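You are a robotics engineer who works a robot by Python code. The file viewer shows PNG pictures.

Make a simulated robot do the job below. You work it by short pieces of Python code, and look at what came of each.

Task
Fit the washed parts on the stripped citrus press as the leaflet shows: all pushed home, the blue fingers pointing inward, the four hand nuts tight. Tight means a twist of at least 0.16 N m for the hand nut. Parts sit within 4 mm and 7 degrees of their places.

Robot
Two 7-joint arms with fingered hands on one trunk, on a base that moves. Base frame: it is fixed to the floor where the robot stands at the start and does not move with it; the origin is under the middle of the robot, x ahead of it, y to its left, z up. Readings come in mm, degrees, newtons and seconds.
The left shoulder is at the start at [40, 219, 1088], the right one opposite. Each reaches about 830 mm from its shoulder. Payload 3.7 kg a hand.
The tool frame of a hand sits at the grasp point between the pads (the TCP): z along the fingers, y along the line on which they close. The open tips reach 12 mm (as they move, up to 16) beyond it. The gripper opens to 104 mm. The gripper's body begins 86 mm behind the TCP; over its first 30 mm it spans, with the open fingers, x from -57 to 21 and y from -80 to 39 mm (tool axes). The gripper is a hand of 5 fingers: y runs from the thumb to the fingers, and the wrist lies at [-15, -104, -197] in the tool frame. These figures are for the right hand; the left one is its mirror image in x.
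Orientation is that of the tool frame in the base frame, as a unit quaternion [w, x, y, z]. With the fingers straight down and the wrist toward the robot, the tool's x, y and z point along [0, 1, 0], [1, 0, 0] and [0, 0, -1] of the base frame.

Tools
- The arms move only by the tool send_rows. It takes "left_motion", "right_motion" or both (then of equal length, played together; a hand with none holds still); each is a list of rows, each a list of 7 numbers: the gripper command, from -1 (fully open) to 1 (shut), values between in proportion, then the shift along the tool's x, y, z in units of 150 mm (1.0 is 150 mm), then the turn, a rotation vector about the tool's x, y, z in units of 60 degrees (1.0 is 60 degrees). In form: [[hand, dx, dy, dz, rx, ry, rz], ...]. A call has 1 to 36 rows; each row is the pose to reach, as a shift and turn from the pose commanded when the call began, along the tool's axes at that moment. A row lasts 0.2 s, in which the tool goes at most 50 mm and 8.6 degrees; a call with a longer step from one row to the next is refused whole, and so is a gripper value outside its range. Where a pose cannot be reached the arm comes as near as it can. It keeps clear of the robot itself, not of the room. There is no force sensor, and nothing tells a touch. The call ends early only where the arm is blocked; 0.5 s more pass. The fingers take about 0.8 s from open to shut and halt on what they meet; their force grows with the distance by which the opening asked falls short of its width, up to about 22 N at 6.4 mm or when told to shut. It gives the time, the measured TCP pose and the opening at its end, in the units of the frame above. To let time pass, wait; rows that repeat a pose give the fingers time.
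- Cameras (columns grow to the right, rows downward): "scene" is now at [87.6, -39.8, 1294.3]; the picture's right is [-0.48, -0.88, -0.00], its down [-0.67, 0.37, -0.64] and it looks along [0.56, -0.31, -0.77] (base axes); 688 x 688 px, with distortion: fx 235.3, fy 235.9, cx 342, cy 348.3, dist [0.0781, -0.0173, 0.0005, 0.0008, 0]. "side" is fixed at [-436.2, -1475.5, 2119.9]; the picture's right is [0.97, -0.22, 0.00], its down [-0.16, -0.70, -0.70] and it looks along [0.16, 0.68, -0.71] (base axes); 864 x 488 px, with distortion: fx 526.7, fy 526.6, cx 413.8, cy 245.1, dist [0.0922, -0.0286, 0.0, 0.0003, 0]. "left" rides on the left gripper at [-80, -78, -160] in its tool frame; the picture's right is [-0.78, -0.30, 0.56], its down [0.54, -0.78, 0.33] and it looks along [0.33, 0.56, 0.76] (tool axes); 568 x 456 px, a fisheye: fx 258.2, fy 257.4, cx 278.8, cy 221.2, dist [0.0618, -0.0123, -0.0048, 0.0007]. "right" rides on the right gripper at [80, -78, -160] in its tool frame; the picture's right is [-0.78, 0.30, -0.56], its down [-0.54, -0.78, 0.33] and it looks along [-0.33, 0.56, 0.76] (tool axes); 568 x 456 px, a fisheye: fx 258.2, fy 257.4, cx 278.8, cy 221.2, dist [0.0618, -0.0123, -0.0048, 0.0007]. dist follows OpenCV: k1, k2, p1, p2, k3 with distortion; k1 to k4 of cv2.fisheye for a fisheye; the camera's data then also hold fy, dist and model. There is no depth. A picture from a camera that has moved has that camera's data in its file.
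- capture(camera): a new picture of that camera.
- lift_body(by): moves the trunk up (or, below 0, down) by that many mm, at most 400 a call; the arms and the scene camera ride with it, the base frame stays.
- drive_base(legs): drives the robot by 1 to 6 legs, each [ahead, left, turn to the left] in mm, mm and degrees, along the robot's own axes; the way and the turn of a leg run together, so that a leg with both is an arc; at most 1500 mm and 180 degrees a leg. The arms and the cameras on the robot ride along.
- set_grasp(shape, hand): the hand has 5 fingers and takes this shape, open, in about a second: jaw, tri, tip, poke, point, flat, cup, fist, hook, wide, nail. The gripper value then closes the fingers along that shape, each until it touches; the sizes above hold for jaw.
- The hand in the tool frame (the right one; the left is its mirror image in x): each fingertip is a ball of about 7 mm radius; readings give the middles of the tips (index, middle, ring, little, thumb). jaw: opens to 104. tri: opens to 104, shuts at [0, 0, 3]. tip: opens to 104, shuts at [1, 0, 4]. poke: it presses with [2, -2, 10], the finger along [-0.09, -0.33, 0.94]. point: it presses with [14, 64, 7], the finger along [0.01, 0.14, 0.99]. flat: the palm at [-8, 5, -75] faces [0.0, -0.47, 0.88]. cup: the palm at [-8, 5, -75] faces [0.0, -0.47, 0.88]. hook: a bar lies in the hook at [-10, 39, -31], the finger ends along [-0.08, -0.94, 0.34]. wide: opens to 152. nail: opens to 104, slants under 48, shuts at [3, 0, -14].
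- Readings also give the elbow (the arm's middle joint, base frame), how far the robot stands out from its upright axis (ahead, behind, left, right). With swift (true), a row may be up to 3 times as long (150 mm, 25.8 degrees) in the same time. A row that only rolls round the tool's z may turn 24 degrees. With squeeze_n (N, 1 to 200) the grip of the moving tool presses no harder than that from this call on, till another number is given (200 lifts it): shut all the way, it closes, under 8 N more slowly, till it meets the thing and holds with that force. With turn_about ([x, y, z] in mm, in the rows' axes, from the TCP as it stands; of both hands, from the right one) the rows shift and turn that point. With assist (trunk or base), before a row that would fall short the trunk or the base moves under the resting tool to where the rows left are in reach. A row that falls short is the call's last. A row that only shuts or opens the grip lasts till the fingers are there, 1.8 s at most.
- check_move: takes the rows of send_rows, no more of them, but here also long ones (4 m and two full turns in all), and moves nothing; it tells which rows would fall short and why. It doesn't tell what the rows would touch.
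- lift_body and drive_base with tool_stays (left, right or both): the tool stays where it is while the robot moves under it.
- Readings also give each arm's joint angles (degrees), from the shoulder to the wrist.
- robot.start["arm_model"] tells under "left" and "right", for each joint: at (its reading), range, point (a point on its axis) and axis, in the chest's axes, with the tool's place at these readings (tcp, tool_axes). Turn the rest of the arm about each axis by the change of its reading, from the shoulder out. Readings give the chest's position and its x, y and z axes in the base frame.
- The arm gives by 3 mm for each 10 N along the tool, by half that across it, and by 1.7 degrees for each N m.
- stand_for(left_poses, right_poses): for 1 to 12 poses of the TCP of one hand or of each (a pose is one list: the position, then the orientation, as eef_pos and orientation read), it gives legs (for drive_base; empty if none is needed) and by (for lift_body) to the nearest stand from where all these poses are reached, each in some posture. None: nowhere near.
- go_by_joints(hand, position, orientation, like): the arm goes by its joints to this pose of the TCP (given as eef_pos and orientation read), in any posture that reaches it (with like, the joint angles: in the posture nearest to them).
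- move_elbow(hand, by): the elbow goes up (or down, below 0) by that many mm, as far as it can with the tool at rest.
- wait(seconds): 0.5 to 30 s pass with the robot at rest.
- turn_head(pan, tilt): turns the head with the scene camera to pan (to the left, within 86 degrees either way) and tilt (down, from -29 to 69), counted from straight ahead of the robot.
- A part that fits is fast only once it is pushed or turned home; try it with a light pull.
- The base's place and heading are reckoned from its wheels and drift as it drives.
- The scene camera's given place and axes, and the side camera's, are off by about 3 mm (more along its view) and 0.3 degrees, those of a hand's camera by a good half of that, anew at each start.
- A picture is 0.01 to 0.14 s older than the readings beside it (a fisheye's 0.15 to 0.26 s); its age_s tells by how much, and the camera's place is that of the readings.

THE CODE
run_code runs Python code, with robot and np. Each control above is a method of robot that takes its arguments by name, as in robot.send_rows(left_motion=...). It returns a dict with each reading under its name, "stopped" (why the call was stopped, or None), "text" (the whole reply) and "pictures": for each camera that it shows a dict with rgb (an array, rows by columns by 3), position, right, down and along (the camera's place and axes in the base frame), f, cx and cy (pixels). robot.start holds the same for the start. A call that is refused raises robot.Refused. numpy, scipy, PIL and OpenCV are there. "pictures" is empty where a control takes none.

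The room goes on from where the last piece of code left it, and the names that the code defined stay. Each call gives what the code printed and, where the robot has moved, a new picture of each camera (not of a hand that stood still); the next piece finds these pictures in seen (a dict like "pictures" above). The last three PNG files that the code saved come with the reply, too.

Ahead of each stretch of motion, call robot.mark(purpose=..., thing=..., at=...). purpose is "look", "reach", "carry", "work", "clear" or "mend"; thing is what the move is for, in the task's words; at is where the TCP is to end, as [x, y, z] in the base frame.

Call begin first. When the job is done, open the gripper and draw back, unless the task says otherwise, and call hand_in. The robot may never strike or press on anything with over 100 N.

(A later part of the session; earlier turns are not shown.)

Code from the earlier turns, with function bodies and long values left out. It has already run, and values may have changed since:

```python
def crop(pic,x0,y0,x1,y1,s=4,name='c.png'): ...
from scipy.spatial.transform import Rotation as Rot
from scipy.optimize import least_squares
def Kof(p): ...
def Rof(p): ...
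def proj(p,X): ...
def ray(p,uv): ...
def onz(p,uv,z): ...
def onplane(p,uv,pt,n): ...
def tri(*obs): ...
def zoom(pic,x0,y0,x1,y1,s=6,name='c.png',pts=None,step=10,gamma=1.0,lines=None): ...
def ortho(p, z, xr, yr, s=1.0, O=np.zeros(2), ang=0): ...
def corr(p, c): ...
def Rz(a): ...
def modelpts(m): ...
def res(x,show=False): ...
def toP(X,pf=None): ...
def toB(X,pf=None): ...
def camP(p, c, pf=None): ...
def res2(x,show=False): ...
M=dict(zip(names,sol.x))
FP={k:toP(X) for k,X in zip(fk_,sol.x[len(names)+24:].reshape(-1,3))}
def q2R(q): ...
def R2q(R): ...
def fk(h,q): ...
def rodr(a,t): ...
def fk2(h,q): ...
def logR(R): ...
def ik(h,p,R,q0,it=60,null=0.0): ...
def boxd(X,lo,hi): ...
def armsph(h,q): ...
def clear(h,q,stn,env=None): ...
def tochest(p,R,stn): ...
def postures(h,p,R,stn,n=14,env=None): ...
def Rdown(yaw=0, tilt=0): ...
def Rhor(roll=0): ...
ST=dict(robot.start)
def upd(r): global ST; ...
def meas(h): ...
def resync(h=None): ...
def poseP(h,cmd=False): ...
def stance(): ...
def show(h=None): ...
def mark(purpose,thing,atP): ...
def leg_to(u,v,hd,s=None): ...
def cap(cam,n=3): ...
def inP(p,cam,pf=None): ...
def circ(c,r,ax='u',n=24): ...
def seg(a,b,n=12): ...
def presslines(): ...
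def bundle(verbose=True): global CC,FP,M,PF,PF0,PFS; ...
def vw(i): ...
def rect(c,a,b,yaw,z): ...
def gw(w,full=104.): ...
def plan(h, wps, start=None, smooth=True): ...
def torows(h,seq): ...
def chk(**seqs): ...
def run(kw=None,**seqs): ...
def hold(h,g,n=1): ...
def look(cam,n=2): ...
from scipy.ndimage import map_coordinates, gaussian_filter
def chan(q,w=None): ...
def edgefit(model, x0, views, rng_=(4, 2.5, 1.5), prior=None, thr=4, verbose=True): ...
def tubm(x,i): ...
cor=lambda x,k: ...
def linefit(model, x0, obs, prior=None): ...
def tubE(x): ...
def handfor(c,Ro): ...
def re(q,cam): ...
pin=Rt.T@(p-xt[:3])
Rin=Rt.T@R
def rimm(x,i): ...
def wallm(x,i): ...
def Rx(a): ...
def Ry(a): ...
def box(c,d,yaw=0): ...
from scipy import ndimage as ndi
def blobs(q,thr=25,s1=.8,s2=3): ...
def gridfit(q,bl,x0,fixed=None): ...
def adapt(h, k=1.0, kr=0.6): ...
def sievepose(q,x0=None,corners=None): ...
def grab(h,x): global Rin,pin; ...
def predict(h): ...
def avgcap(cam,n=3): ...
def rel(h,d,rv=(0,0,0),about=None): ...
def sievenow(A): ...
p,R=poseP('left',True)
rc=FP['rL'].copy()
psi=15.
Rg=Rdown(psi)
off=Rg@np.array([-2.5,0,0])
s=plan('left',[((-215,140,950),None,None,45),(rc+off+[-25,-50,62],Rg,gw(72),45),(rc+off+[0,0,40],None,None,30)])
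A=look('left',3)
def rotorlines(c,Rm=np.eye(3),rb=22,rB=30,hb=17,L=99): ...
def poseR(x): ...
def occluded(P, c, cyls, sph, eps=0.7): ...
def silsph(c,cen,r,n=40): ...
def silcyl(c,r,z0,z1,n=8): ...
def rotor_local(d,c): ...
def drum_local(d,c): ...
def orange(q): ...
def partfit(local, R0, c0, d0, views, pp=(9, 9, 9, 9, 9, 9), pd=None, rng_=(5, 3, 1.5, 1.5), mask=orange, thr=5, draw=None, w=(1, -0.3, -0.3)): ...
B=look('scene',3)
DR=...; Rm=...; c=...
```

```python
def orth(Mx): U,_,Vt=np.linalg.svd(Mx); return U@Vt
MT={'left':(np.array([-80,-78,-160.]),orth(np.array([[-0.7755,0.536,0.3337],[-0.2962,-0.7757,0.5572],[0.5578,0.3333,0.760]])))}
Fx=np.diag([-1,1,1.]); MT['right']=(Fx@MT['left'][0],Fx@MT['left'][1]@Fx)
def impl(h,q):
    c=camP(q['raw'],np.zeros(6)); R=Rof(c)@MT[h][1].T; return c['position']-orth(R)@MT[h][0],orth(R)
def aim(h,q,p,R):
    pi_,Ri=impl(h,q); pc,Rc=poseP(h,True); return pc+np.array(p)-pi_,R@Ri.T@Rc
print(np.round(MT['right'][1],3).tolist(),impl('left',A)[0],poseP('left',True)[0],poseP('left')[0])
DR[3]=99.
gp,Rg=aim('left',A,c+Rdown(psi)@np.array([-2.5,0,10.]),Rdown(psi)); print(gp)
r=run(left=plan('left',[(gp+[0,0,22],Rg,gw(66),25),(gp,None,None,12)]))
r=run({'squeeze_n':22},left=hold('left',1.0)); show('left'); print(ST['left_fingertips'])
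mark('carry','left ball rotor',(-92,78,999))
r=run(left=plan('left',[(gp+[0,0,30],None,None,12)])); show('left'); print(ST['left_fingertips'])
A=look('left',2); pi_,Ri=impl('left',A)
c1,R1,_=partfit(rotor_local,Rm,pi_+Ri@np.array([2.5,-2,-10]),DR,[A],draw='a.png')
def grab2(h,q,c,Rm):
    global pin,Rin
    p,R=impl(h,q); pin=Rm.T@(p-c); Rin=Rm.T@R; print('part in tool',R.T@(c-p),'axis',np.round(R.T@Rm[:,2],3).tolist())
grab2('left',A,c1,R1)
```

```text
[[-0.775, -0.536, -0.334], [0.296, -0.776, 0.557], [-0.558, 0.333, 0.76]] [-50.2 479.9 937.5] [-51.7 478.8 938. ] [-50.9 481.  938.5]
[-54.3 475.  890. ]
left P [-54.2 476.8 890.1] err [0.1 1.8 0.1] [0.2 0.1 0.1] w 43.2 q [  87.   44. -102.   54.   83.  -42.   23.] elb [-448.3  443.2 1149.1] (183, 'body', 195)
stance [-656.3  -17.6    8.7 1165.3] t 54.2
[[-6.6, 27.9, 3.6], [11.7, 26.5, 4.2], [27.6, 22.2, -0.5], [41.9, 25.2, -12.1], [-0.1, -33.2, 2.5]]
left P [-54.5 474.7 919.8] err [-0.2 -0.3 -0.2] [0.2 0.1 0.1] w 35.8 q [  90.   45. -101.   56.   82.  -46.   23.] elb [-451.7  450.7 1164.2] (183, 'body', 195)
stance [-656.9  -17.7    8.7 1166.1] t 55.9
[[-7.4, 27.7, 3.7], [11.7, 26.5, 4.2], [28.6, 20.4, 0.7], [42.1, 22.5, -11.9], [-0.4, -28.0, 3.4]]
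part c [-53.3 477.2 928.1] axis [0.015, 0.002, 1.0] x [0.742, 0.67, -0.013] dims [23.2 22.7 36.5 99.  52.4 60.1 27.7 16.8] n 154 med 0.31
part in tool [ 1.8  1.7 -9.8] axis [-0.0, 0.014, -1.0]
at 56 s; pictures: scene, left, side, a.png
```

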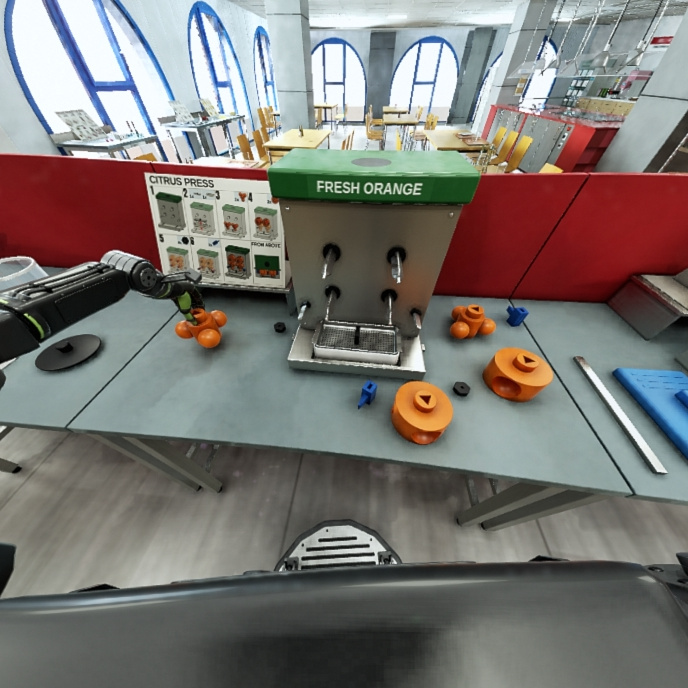

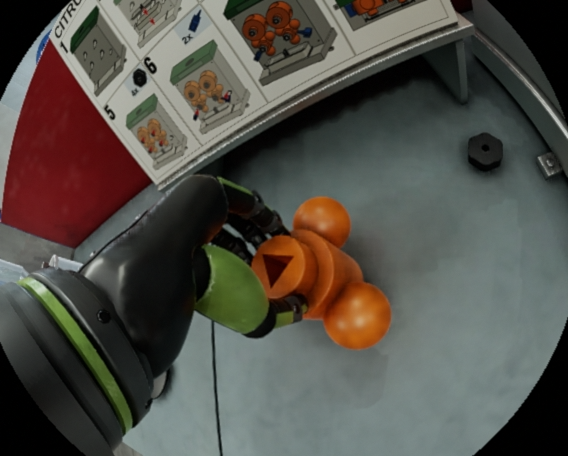

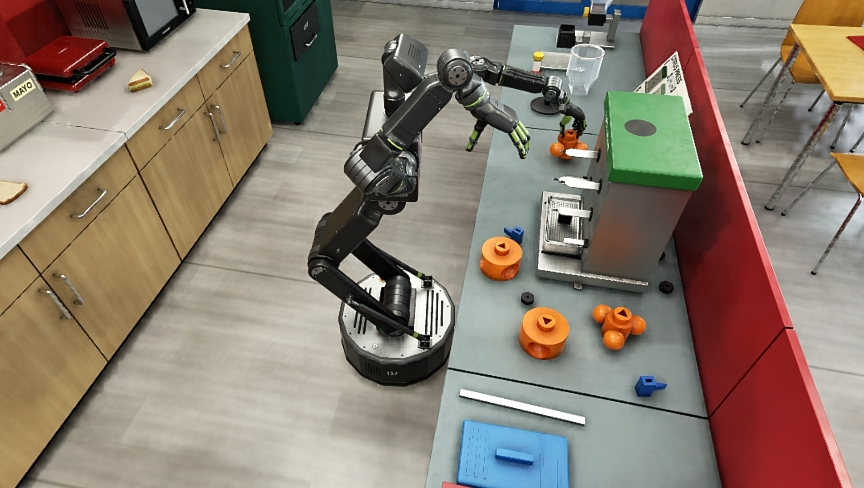

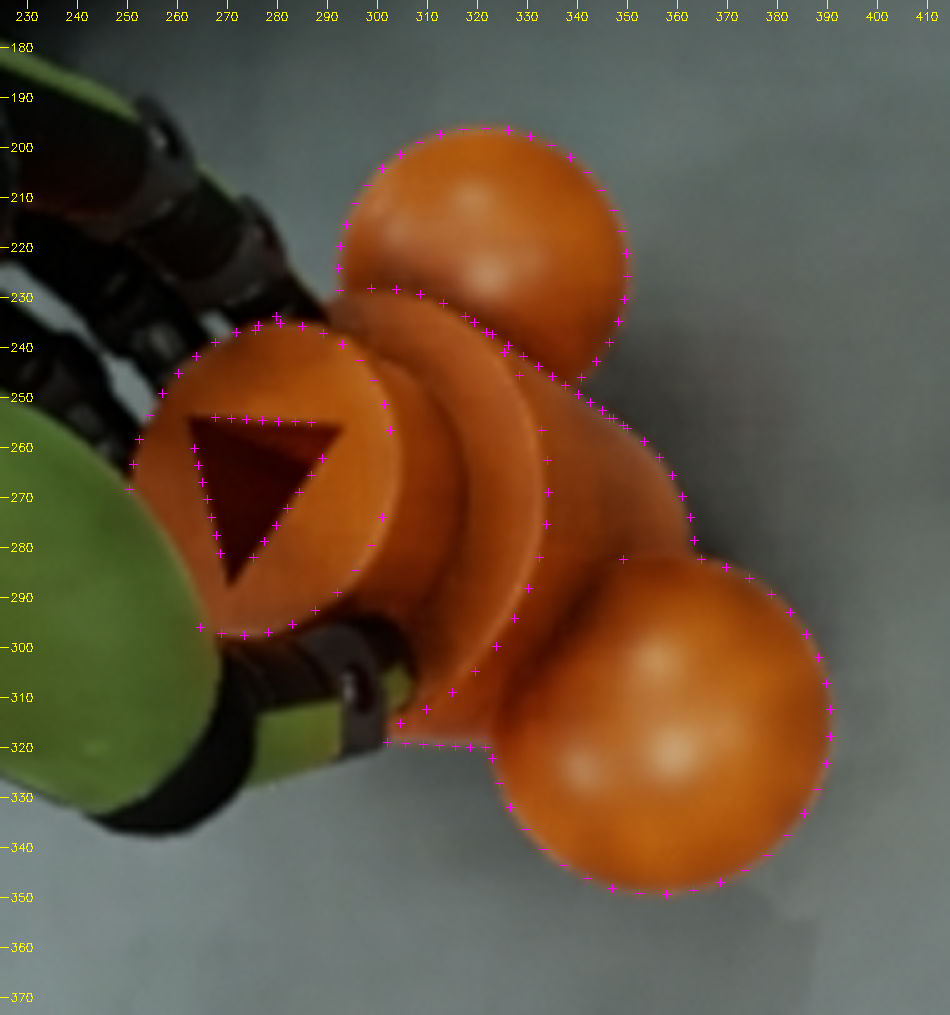

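```python
RP=np.array([[0,0,-1.],[0,1,0],[1,0,0]])
def shaft(n): return np.array([0,M['a']*(1 if n[1]=='L' else -1),M['zU'] if n[0]=='U' else M['zL']])
def interp(Ra,Rb,t): return Ra@Rot.from_rotvec(t*logR(Ra.T@Rb)).as_matrix()
p,R=poseP('left',True)
pe,Re=handfor(shaft('LL')+[-250,0,0],RP)
s=plan('left',[((-130,420,975),interp(R,Re,.25),None,40,6),((-245,230,1005),interp(R,Re,.75),None,40,6),(pe,Re,None,35,5)])
s2=plan('left',[(pe+[150,0,0],None,None,40)],start=s[-1])
print(len(s),pe); r=robot.check_move(left_motion=torows('left',s+s2)); print(r['text'])
def simjoints(h,seq,stn=None,null=0.1,pr=3):
    stn=stance() if stn is None else stn; q=np.array(ST[h+'_joint angles'],float)
    for i,(p,R,g) in enumerate(seq):
        q,e=ik(h,*tochest(p,R,stn),q,14,null)
        if i%pr==0 or i==len(seq)-1: print(i,np.round(q),round(e,1),clear(h,q,stn))
simjoints('left',s+s2)
```

```text
20 [-240.2   77.4  997.2]
every row is in reach
left fingertips at the last pose, as now bent (base frame): [[348.0, -236.0, 1019.0], [355.0, -221.0, 1026.0], [359.0, -202.0, 1027.0], [353.0, -187.0, 1035.0], [361.0, -207.0, 972.0]]
0 [  90.   52. -100.   70.   72.  -44.   33.] 0.0 (190, 'body', 202)
3 [ 85.  66. -93.  98.  44. -42.  52.] 0.0 (203, 'shL', 234)
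6 [ 73.  74. -85. 118.  11. -43.  73.] 0.0 (208, 'counter', 229)
9 [ 57.  75. -81. 131. -24. -52.  89.] 0.0 (197, 'counter', 191)
12 [ 44.  70. -82. 137. -54. -61.  92.] 0.0 (130, 'counter', 163)
15 [ 35.  56. -82. 132. -77. -64.  86.] 0.0 (85, 'counter', 121)
18 [ 32.  40. -83. 121. -94. -62.  84.] 0.0 (82, 'counter', 73)
21 [ 38.  34. -79. 107. -93. -56.  92.] 0.0 (147, 'counter', 51)
24 [ 44.  27. -77.  92. -94. -52. 102.] 0.0 (136, 'counter', 52)
at 56 s; pictures: scene, side
```

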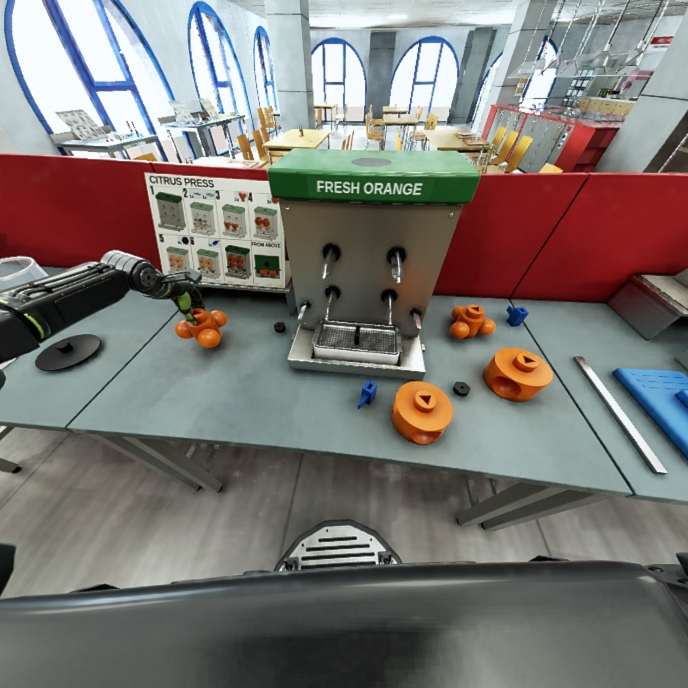

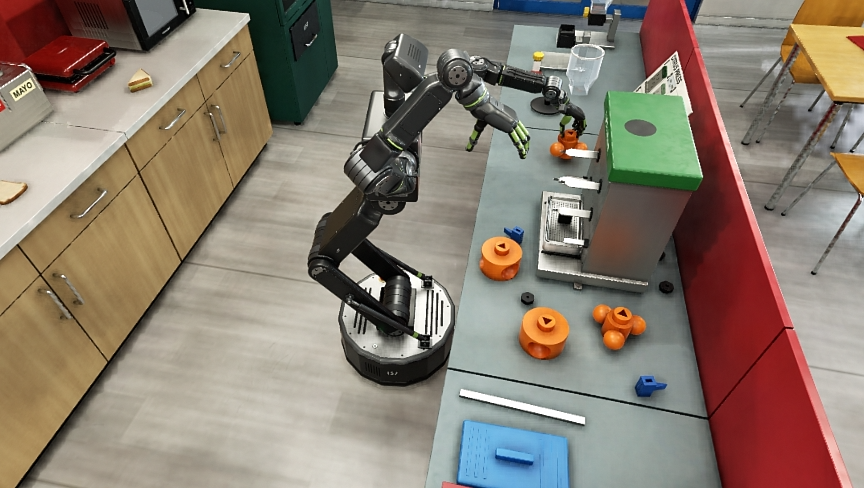

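```python
r=run(left=s); show('left'); print(ST['left_fingertips'])
A=look('left',3)
def partnow(h,q):
    p,R=impl(h,q); Rm=R@Rin.T; return p-Rm@pin,Rm
c0_,R0_=partnow('left',A); print(c0_)
c1,R1,_=partfit(rotor_local,R0_,c0_,DR,[A],rng_=(7,5,3,1.5,1.5),draw='a.png'); grab2('left',A,c1,R1)
zoom(A,0,0,568,456,2.4,'c.png',lines=presslines(),step=20)
```

```text
left P [-238.5   77.9  995.5] err [ 1.7  0.5 -1.7] [0.2 0.1 0. ] w 36.5 q [  54.   38. -108.  120.  -86.  -80.   85.] elb [-473.6  411.9 1005.9] (85, 'counter', 69)
stance [-658.2  -18.1    8.7 1164.5] t 61.1
[[-6.3, 26.0, 4.0], [9.7, 25.8, 4.1], [28.6, 20.4, 0.7], [42.1, 22.5, -11.9], [-0.3, -28.9, 2.4]]
[-248.    78.3  996.9]
part c [-248.2   79.8  996.2] axis [-0.993, 0.087, 0.075] x [0.076, 0.008, 0.997] dims [23.2 22.7 36.5 99.  52.4 60.1 27.7 16.8] n 107 med 0.28
part in tool [  2.8   0.3 -10. ] axis [0.112, 0.035, -0.993]
at 61 s; pictures: scene, left, side, a.png, c.png
```

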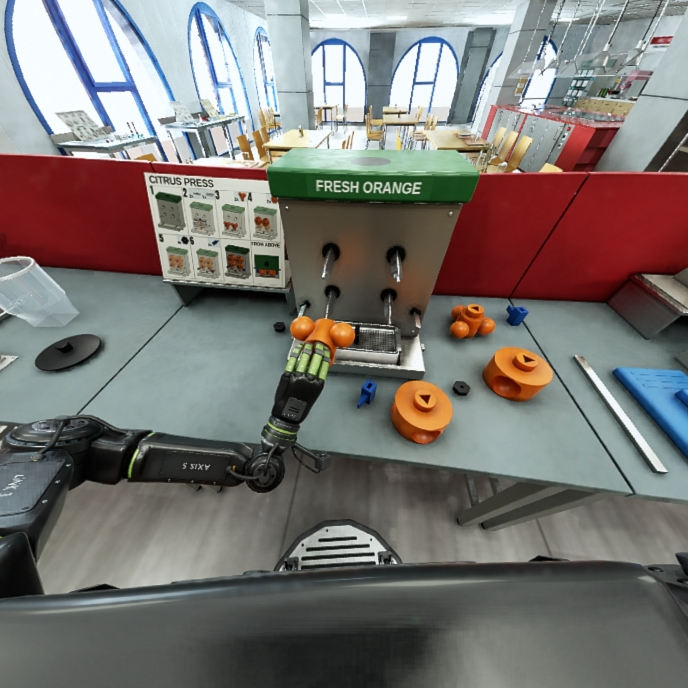

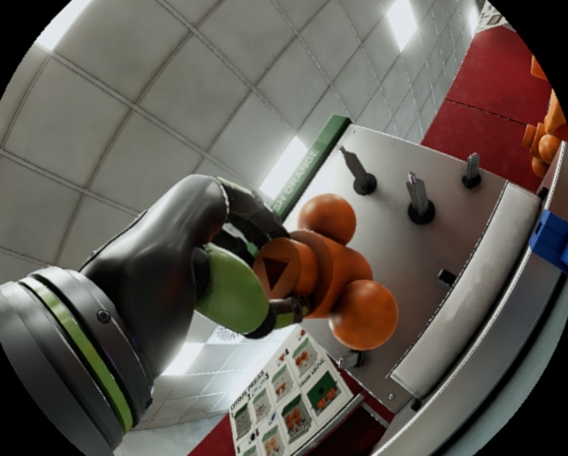

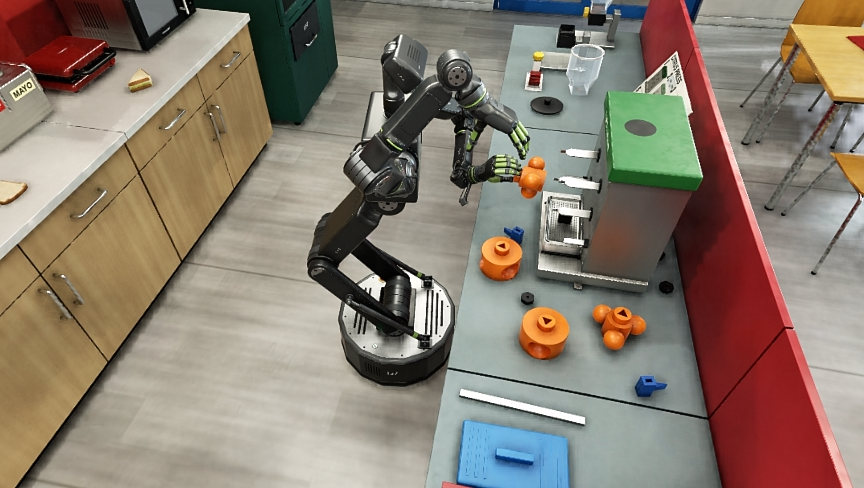

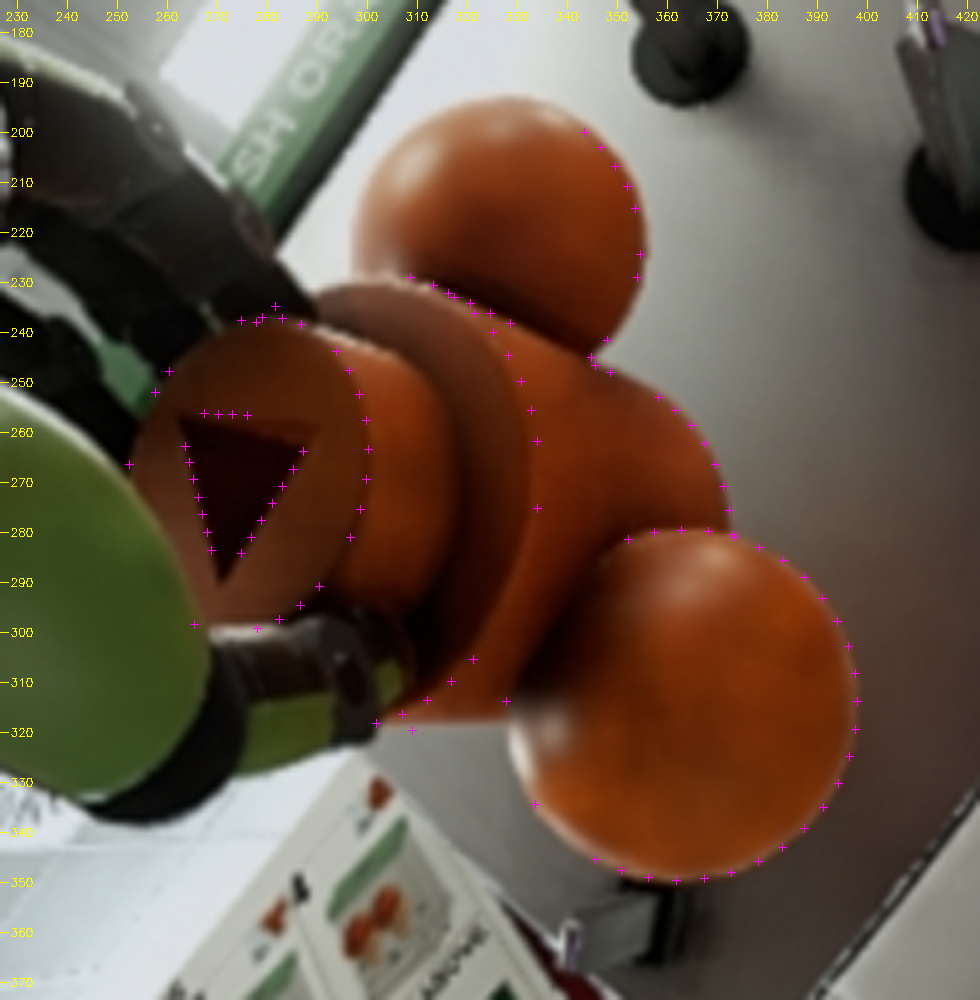

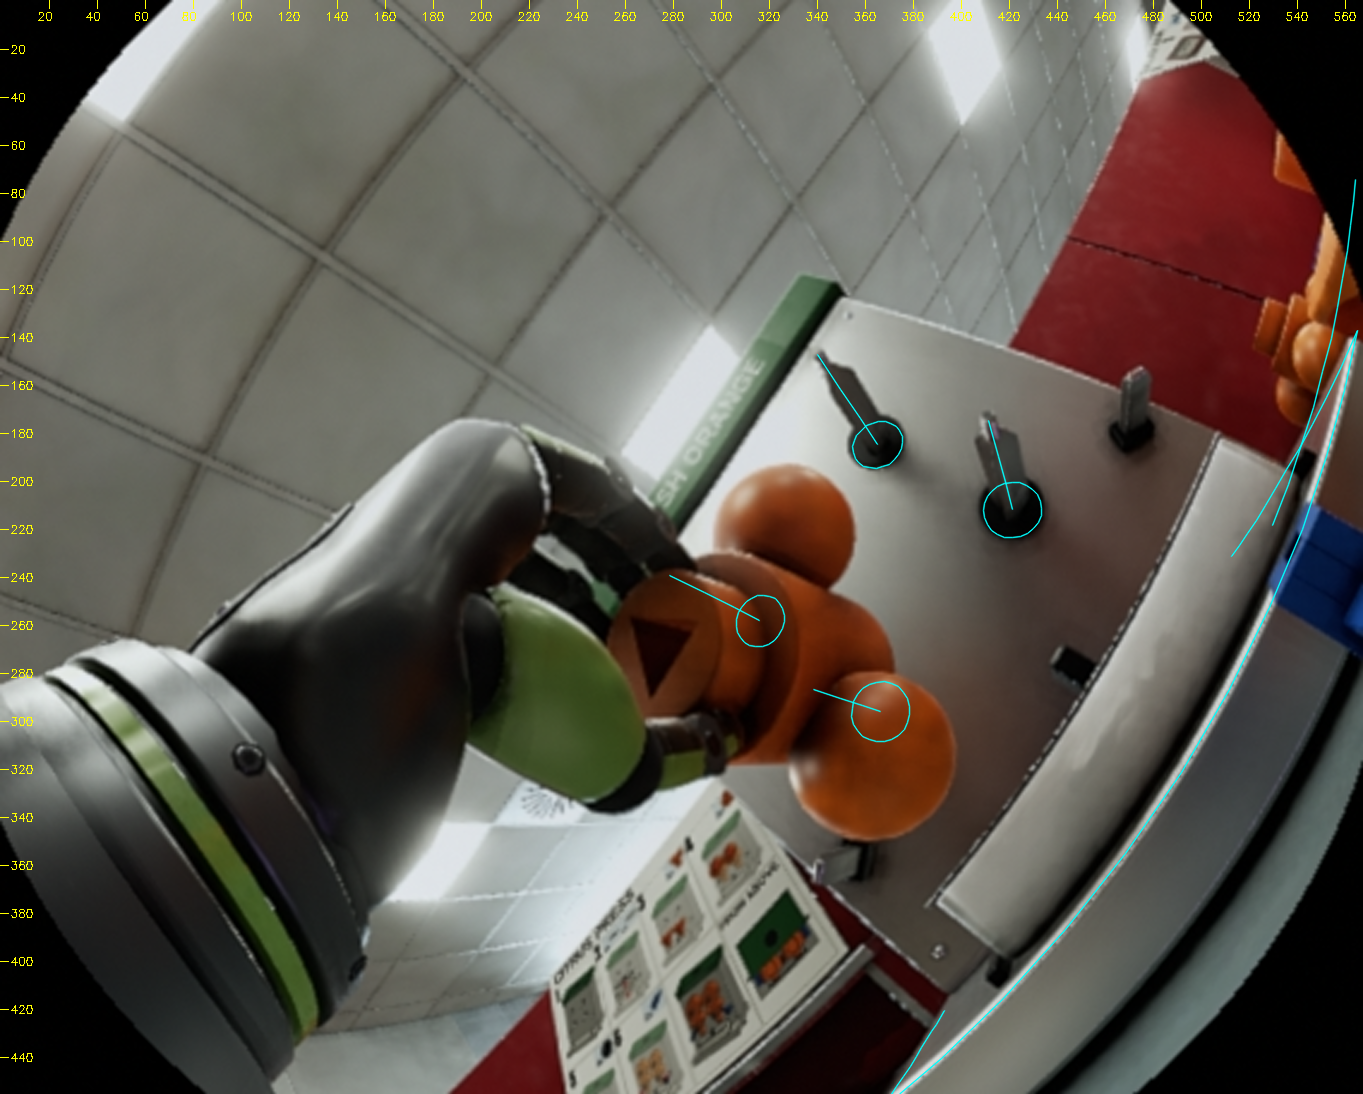

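```python
B=look('scene',3)
c1,R1,_=partfit(rotor_local,R1,c1,DR,[A,B],rng_=(2,1.5,1.5),draw='a.png'); grab2('left',A,c1,R1)
p1,R1c=aim('left',A,*handfor(shaft('LL')+[-226,0,0],RP))
r=run(left=plan('left',[(p1+[-8,0,0],R1c,None,10,3),(p1,None,None,8)])); show('left')
A=look('left',3); B=look('scene',3); c0_,R0_=partnow('left',A)
c1,R1,_=partfit(rotor_local,R0_,c0_,DR,[A],rng_=(5,3,1.5,1.5)); grab2('left',A,c1,R1); print('lead',c1-99*R1[:,2],shaft('LL'))
c2,R2,_=partfit(rotor_local,R0_,c0_,DR,[B,A],rng_=(3,1.5,1.5),draw='b.png'); print('lead',c2-99*R2[:,2])
zoom(A,330,100,560,400,4,'c.png',lines=presslines())
```

```text
part c [-249.    79.6  995.6] axis [-0.994, 0.09, 0.063] x [0.063, 0.002, 0.998] dims [23.2 22.7 36.5 99.  52.4 60.1 27.7 16.8] n 206 med 0.35
part in tool [  2.4  -0.1 -10.8] axis [0.108, 0.023, -0.994]
left P [-215.7   76.6 1001.8] err [ 1.3 -0.5  0. ] [ 0.1  0.2 -0.1] w 36.3 q [  54.   34. -106.  114.  -85.  -83.   82.] elb [-461.2  393.8 1001.7] (107, 'counter', 52)
stance [-656.8  -19.3    8.7 1166.5] t 62.4
part c [-226.    77.4 1002.4] axis [-1.0, -0.004, 0.025] x [0.025, 0.013, 1.0] dims [23.2 22.7 36.5 99.  52.4 60.1 27.7 16.8] n 101 med 0.27
part in tool [ 2.8  0.8 -9.7] axis [0.11, 0.049, -0.993]
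lead [-127.    77.8 1000. ] [  0.   78.3 999.4]
part c [-226.9   77.4 1001.4] axis [-1.0, 0.0, 0.008] x [0.008, 0.006, 1.0] dims [23.2 22.7 36.5 99.  52.4 60.1 27.7 16.8] n 204 med 0.35
lead [-127.9   77.4 1000.6]
at 62 s; pictures: scene, left, side, a.png, b.png, c.png
```

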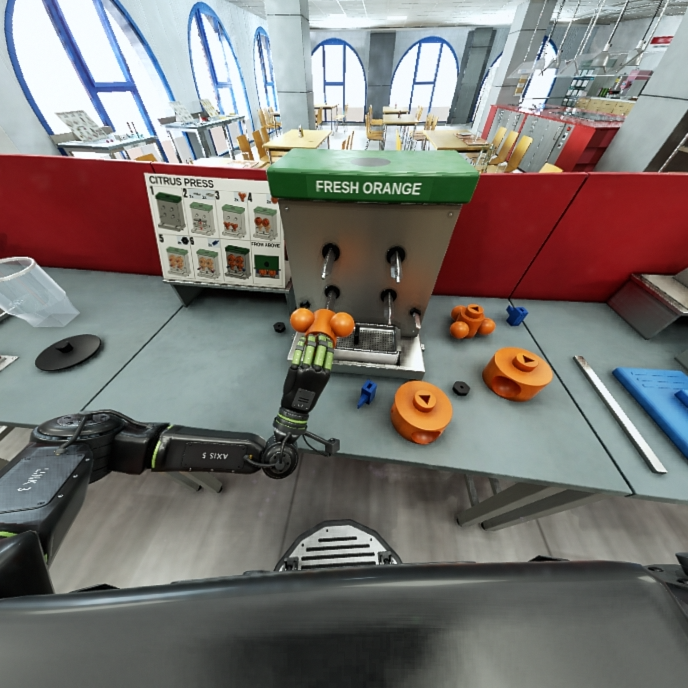

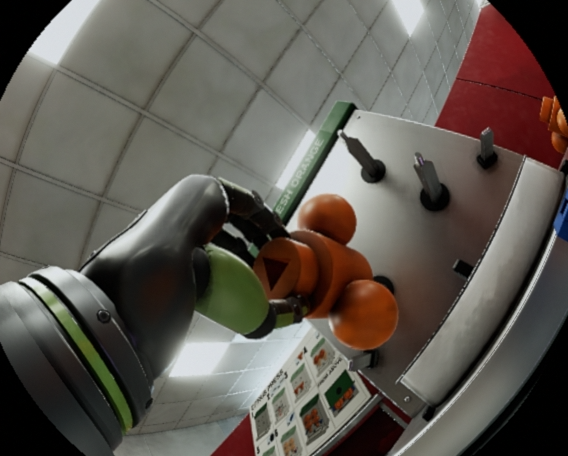

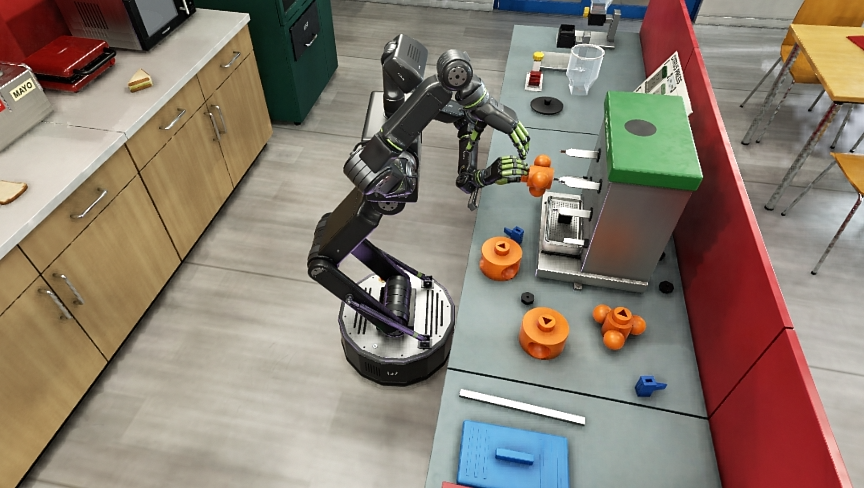

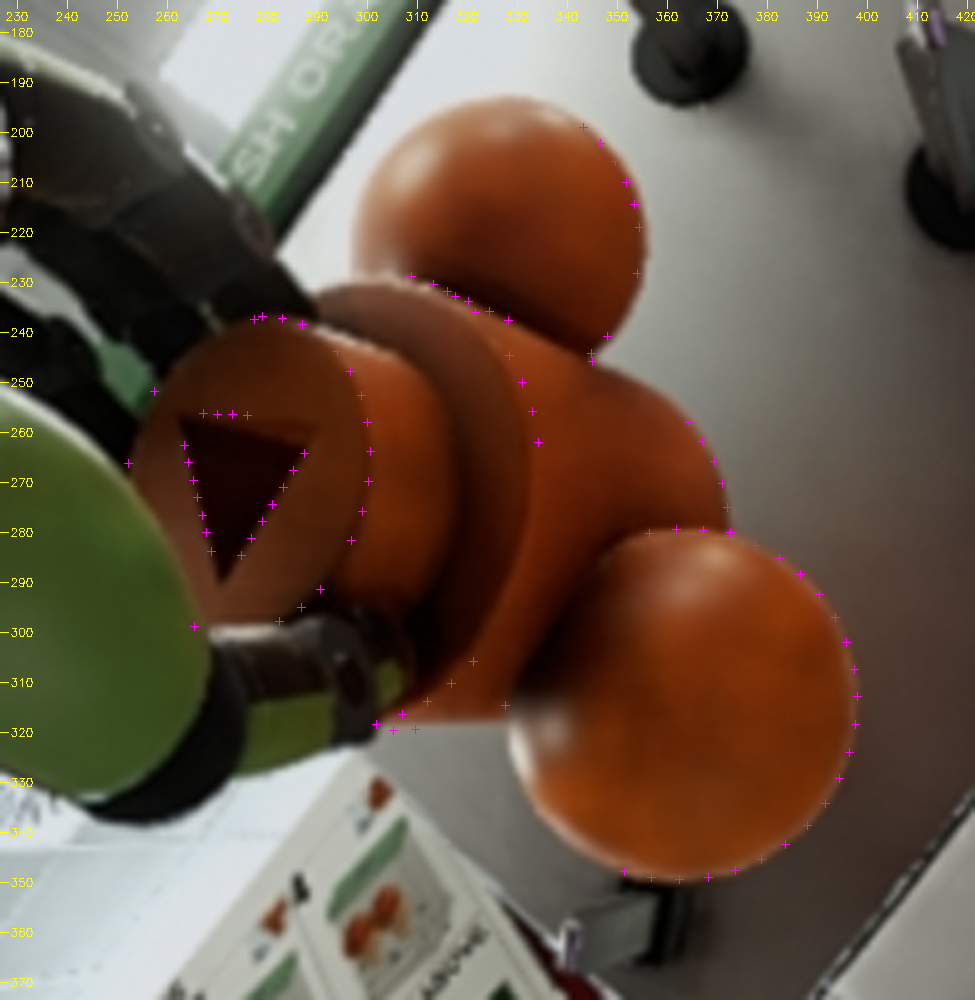

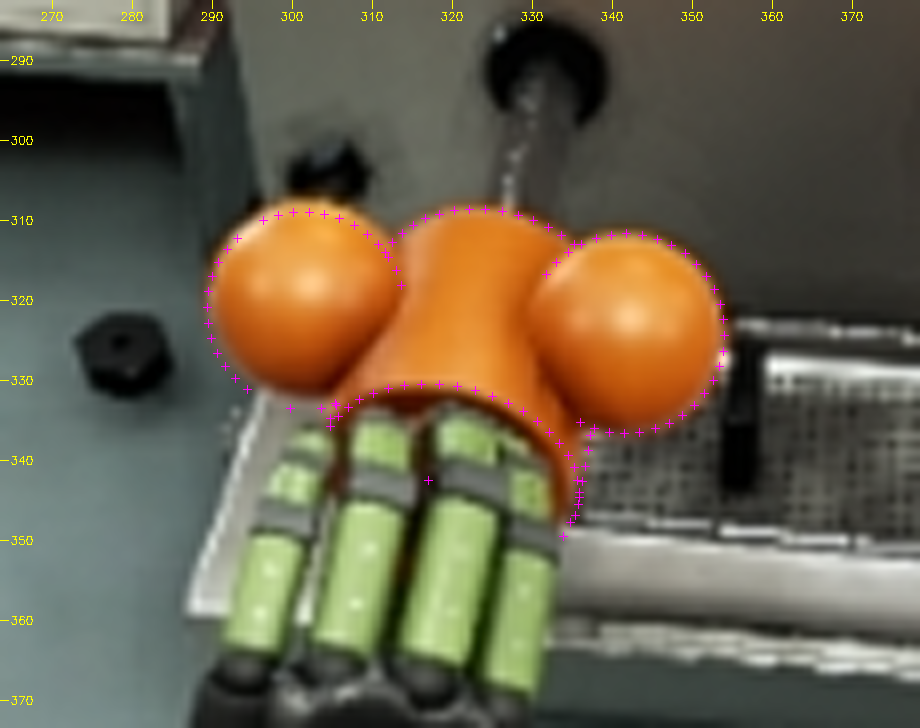

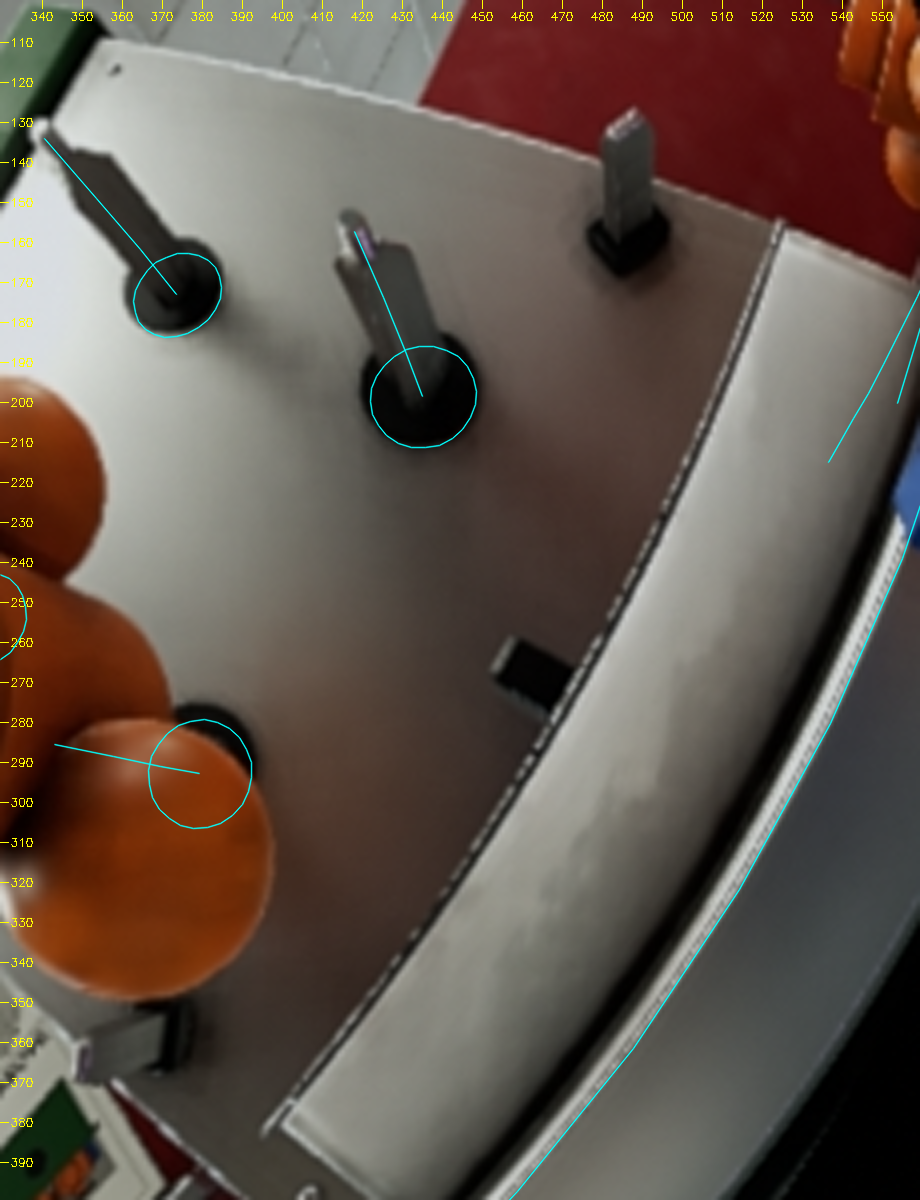

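```python
mark('work','left ball rotor',(-90,76,1001))
p1,R1c=rel('left',(0,-1.0,-.7))
r=run(left=plan('left',[(p1+[5,0,0],R1c,None,5),(p1+[55,0,0],None,None,7)])); show('left'); print(ST['left_fingertips'])
A=look('left',2); c0_,R0_=partnow('left',A)
c1,R1,_=partfit(rotor_local,R0_,c0_,DR,[A],rng_=(5,3,1.5,1.5),draw='a.png'); grab2('left',A,c1,R1); print('lead',c1-99*R1[:,2])
```

```text
left P [-161.7   76.  1000.8] err [ 0.3 -0.  -0.3] [ 0.1  0.4 -0.2] w 35.6 q [  58.   30. -104.  105.  -81.  -79.   89.] elb [-442.6  385.  1009.9] (154, 'counter', 46)
stance [-656.8  -19.3    8.7 1166.1] t 64.9
[[-7.1, 26.0, 4.7], [9.9, 25.2, 4.1], [28.6, 20.4, 0.7], [42.1, 22.5, -11.9], [-0.3, -28.9, 2.4]]
part c [-170.    77.5 1001.6] axis [-1.0, 0.008, 0.028] x [0.028, 0.004, 1.0] dims [23.2 22.7 36.5 99.  52.4 60.1 27.7 16.8] n 81 med 0.25
part in tool [ 3.6  0.9 -8.7] axis [0.123, 0.046, -0.991]
lead [-71.   76.6 998.8]
at 65 s; pictures: scene, left, side, a.png
```

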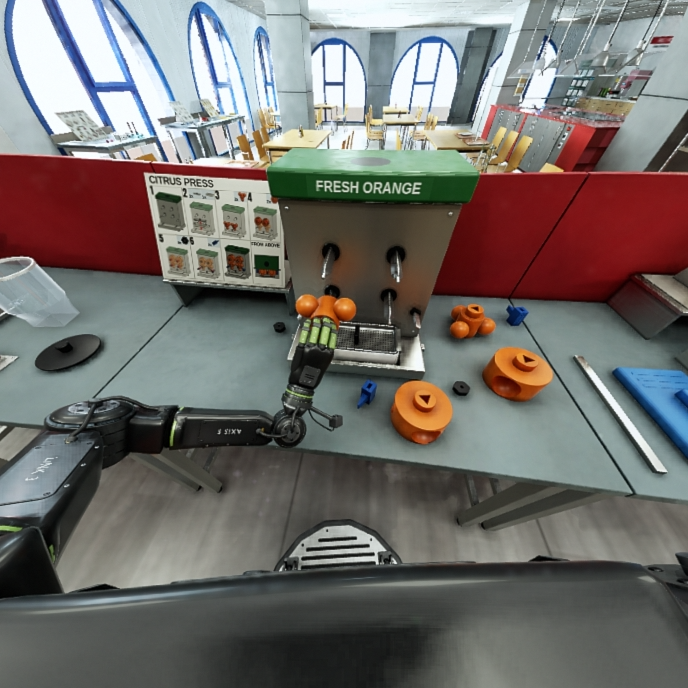

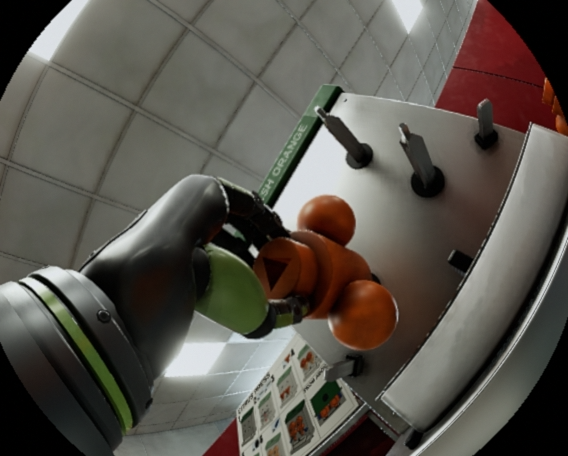

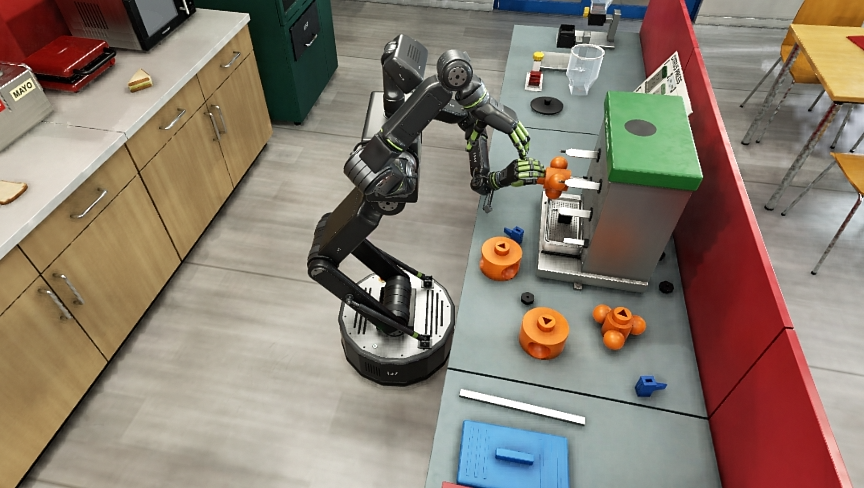

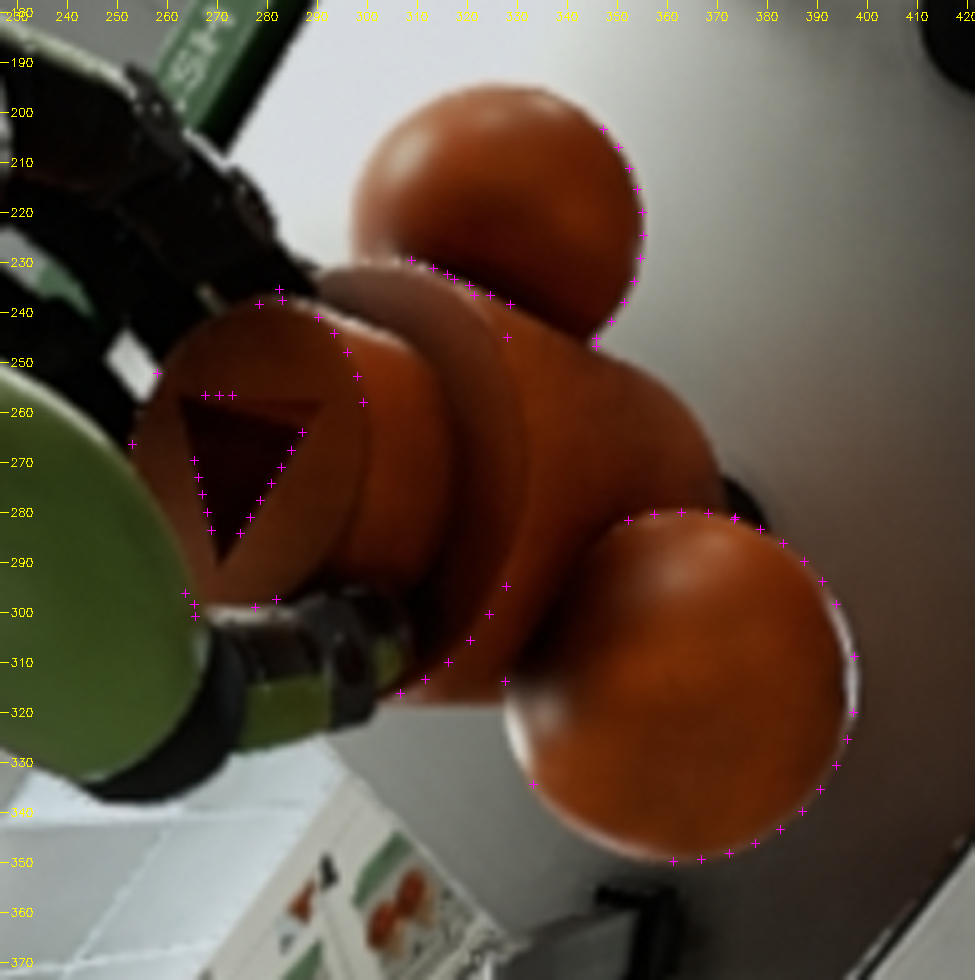

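```python
p1,R1c=rel('left',(0,0,0))
r=run(left=plan('left',[(p1+[60,0,-1],None,None,10),(p1+[73,0,-1],None,None,4)])); show('left'); print(ST['left_fingertips'])
A=look('left',2); c0_,R0_=partnow('left',A)
c1,R1,_=partfit(rotor_local,R0_,c0_,DR,[A],rng_=(5,3,1.5,1.5),draw='a.png',thr=3); print('lead',c1-99*R1[:,2])
Dn=look('side',2); zoom(Dn,520,140,620,220,11,'b.png')
```

```text
left P [ -95.8   76.4 1000.9] err [-6.8  0.3  0.8] [ 0.1  0.5 -0.3] w 35.7 q [  60.   25. -101.   91.  -79.  -74.   98.] elb [-418.8  360.  1014.3] (145, 'counter', 43)
stance [-660.7  -20.5    8.7 1162.9] t 67.4
[[-7.1, 26.0, 4.7], [10.3, 24.9, 3.7], [28.6, 20.4, 0.7], [42.1, 22.5, -11.9], [-1.4, -28.9, 2.8]]
part c [-104.6   77.3 1000.9] axis [-1.0, -0.005, 0.013] x [0.013, 0.017, 1.0] dims [23.2 22.7 36.5 99.  52.4 60.1 27.7 16.8] n 84 med 0.26
lead [ -5.6  77.7 999.6]
at 67 s; pictures: scene, right, left, side, a.png, b.png
```

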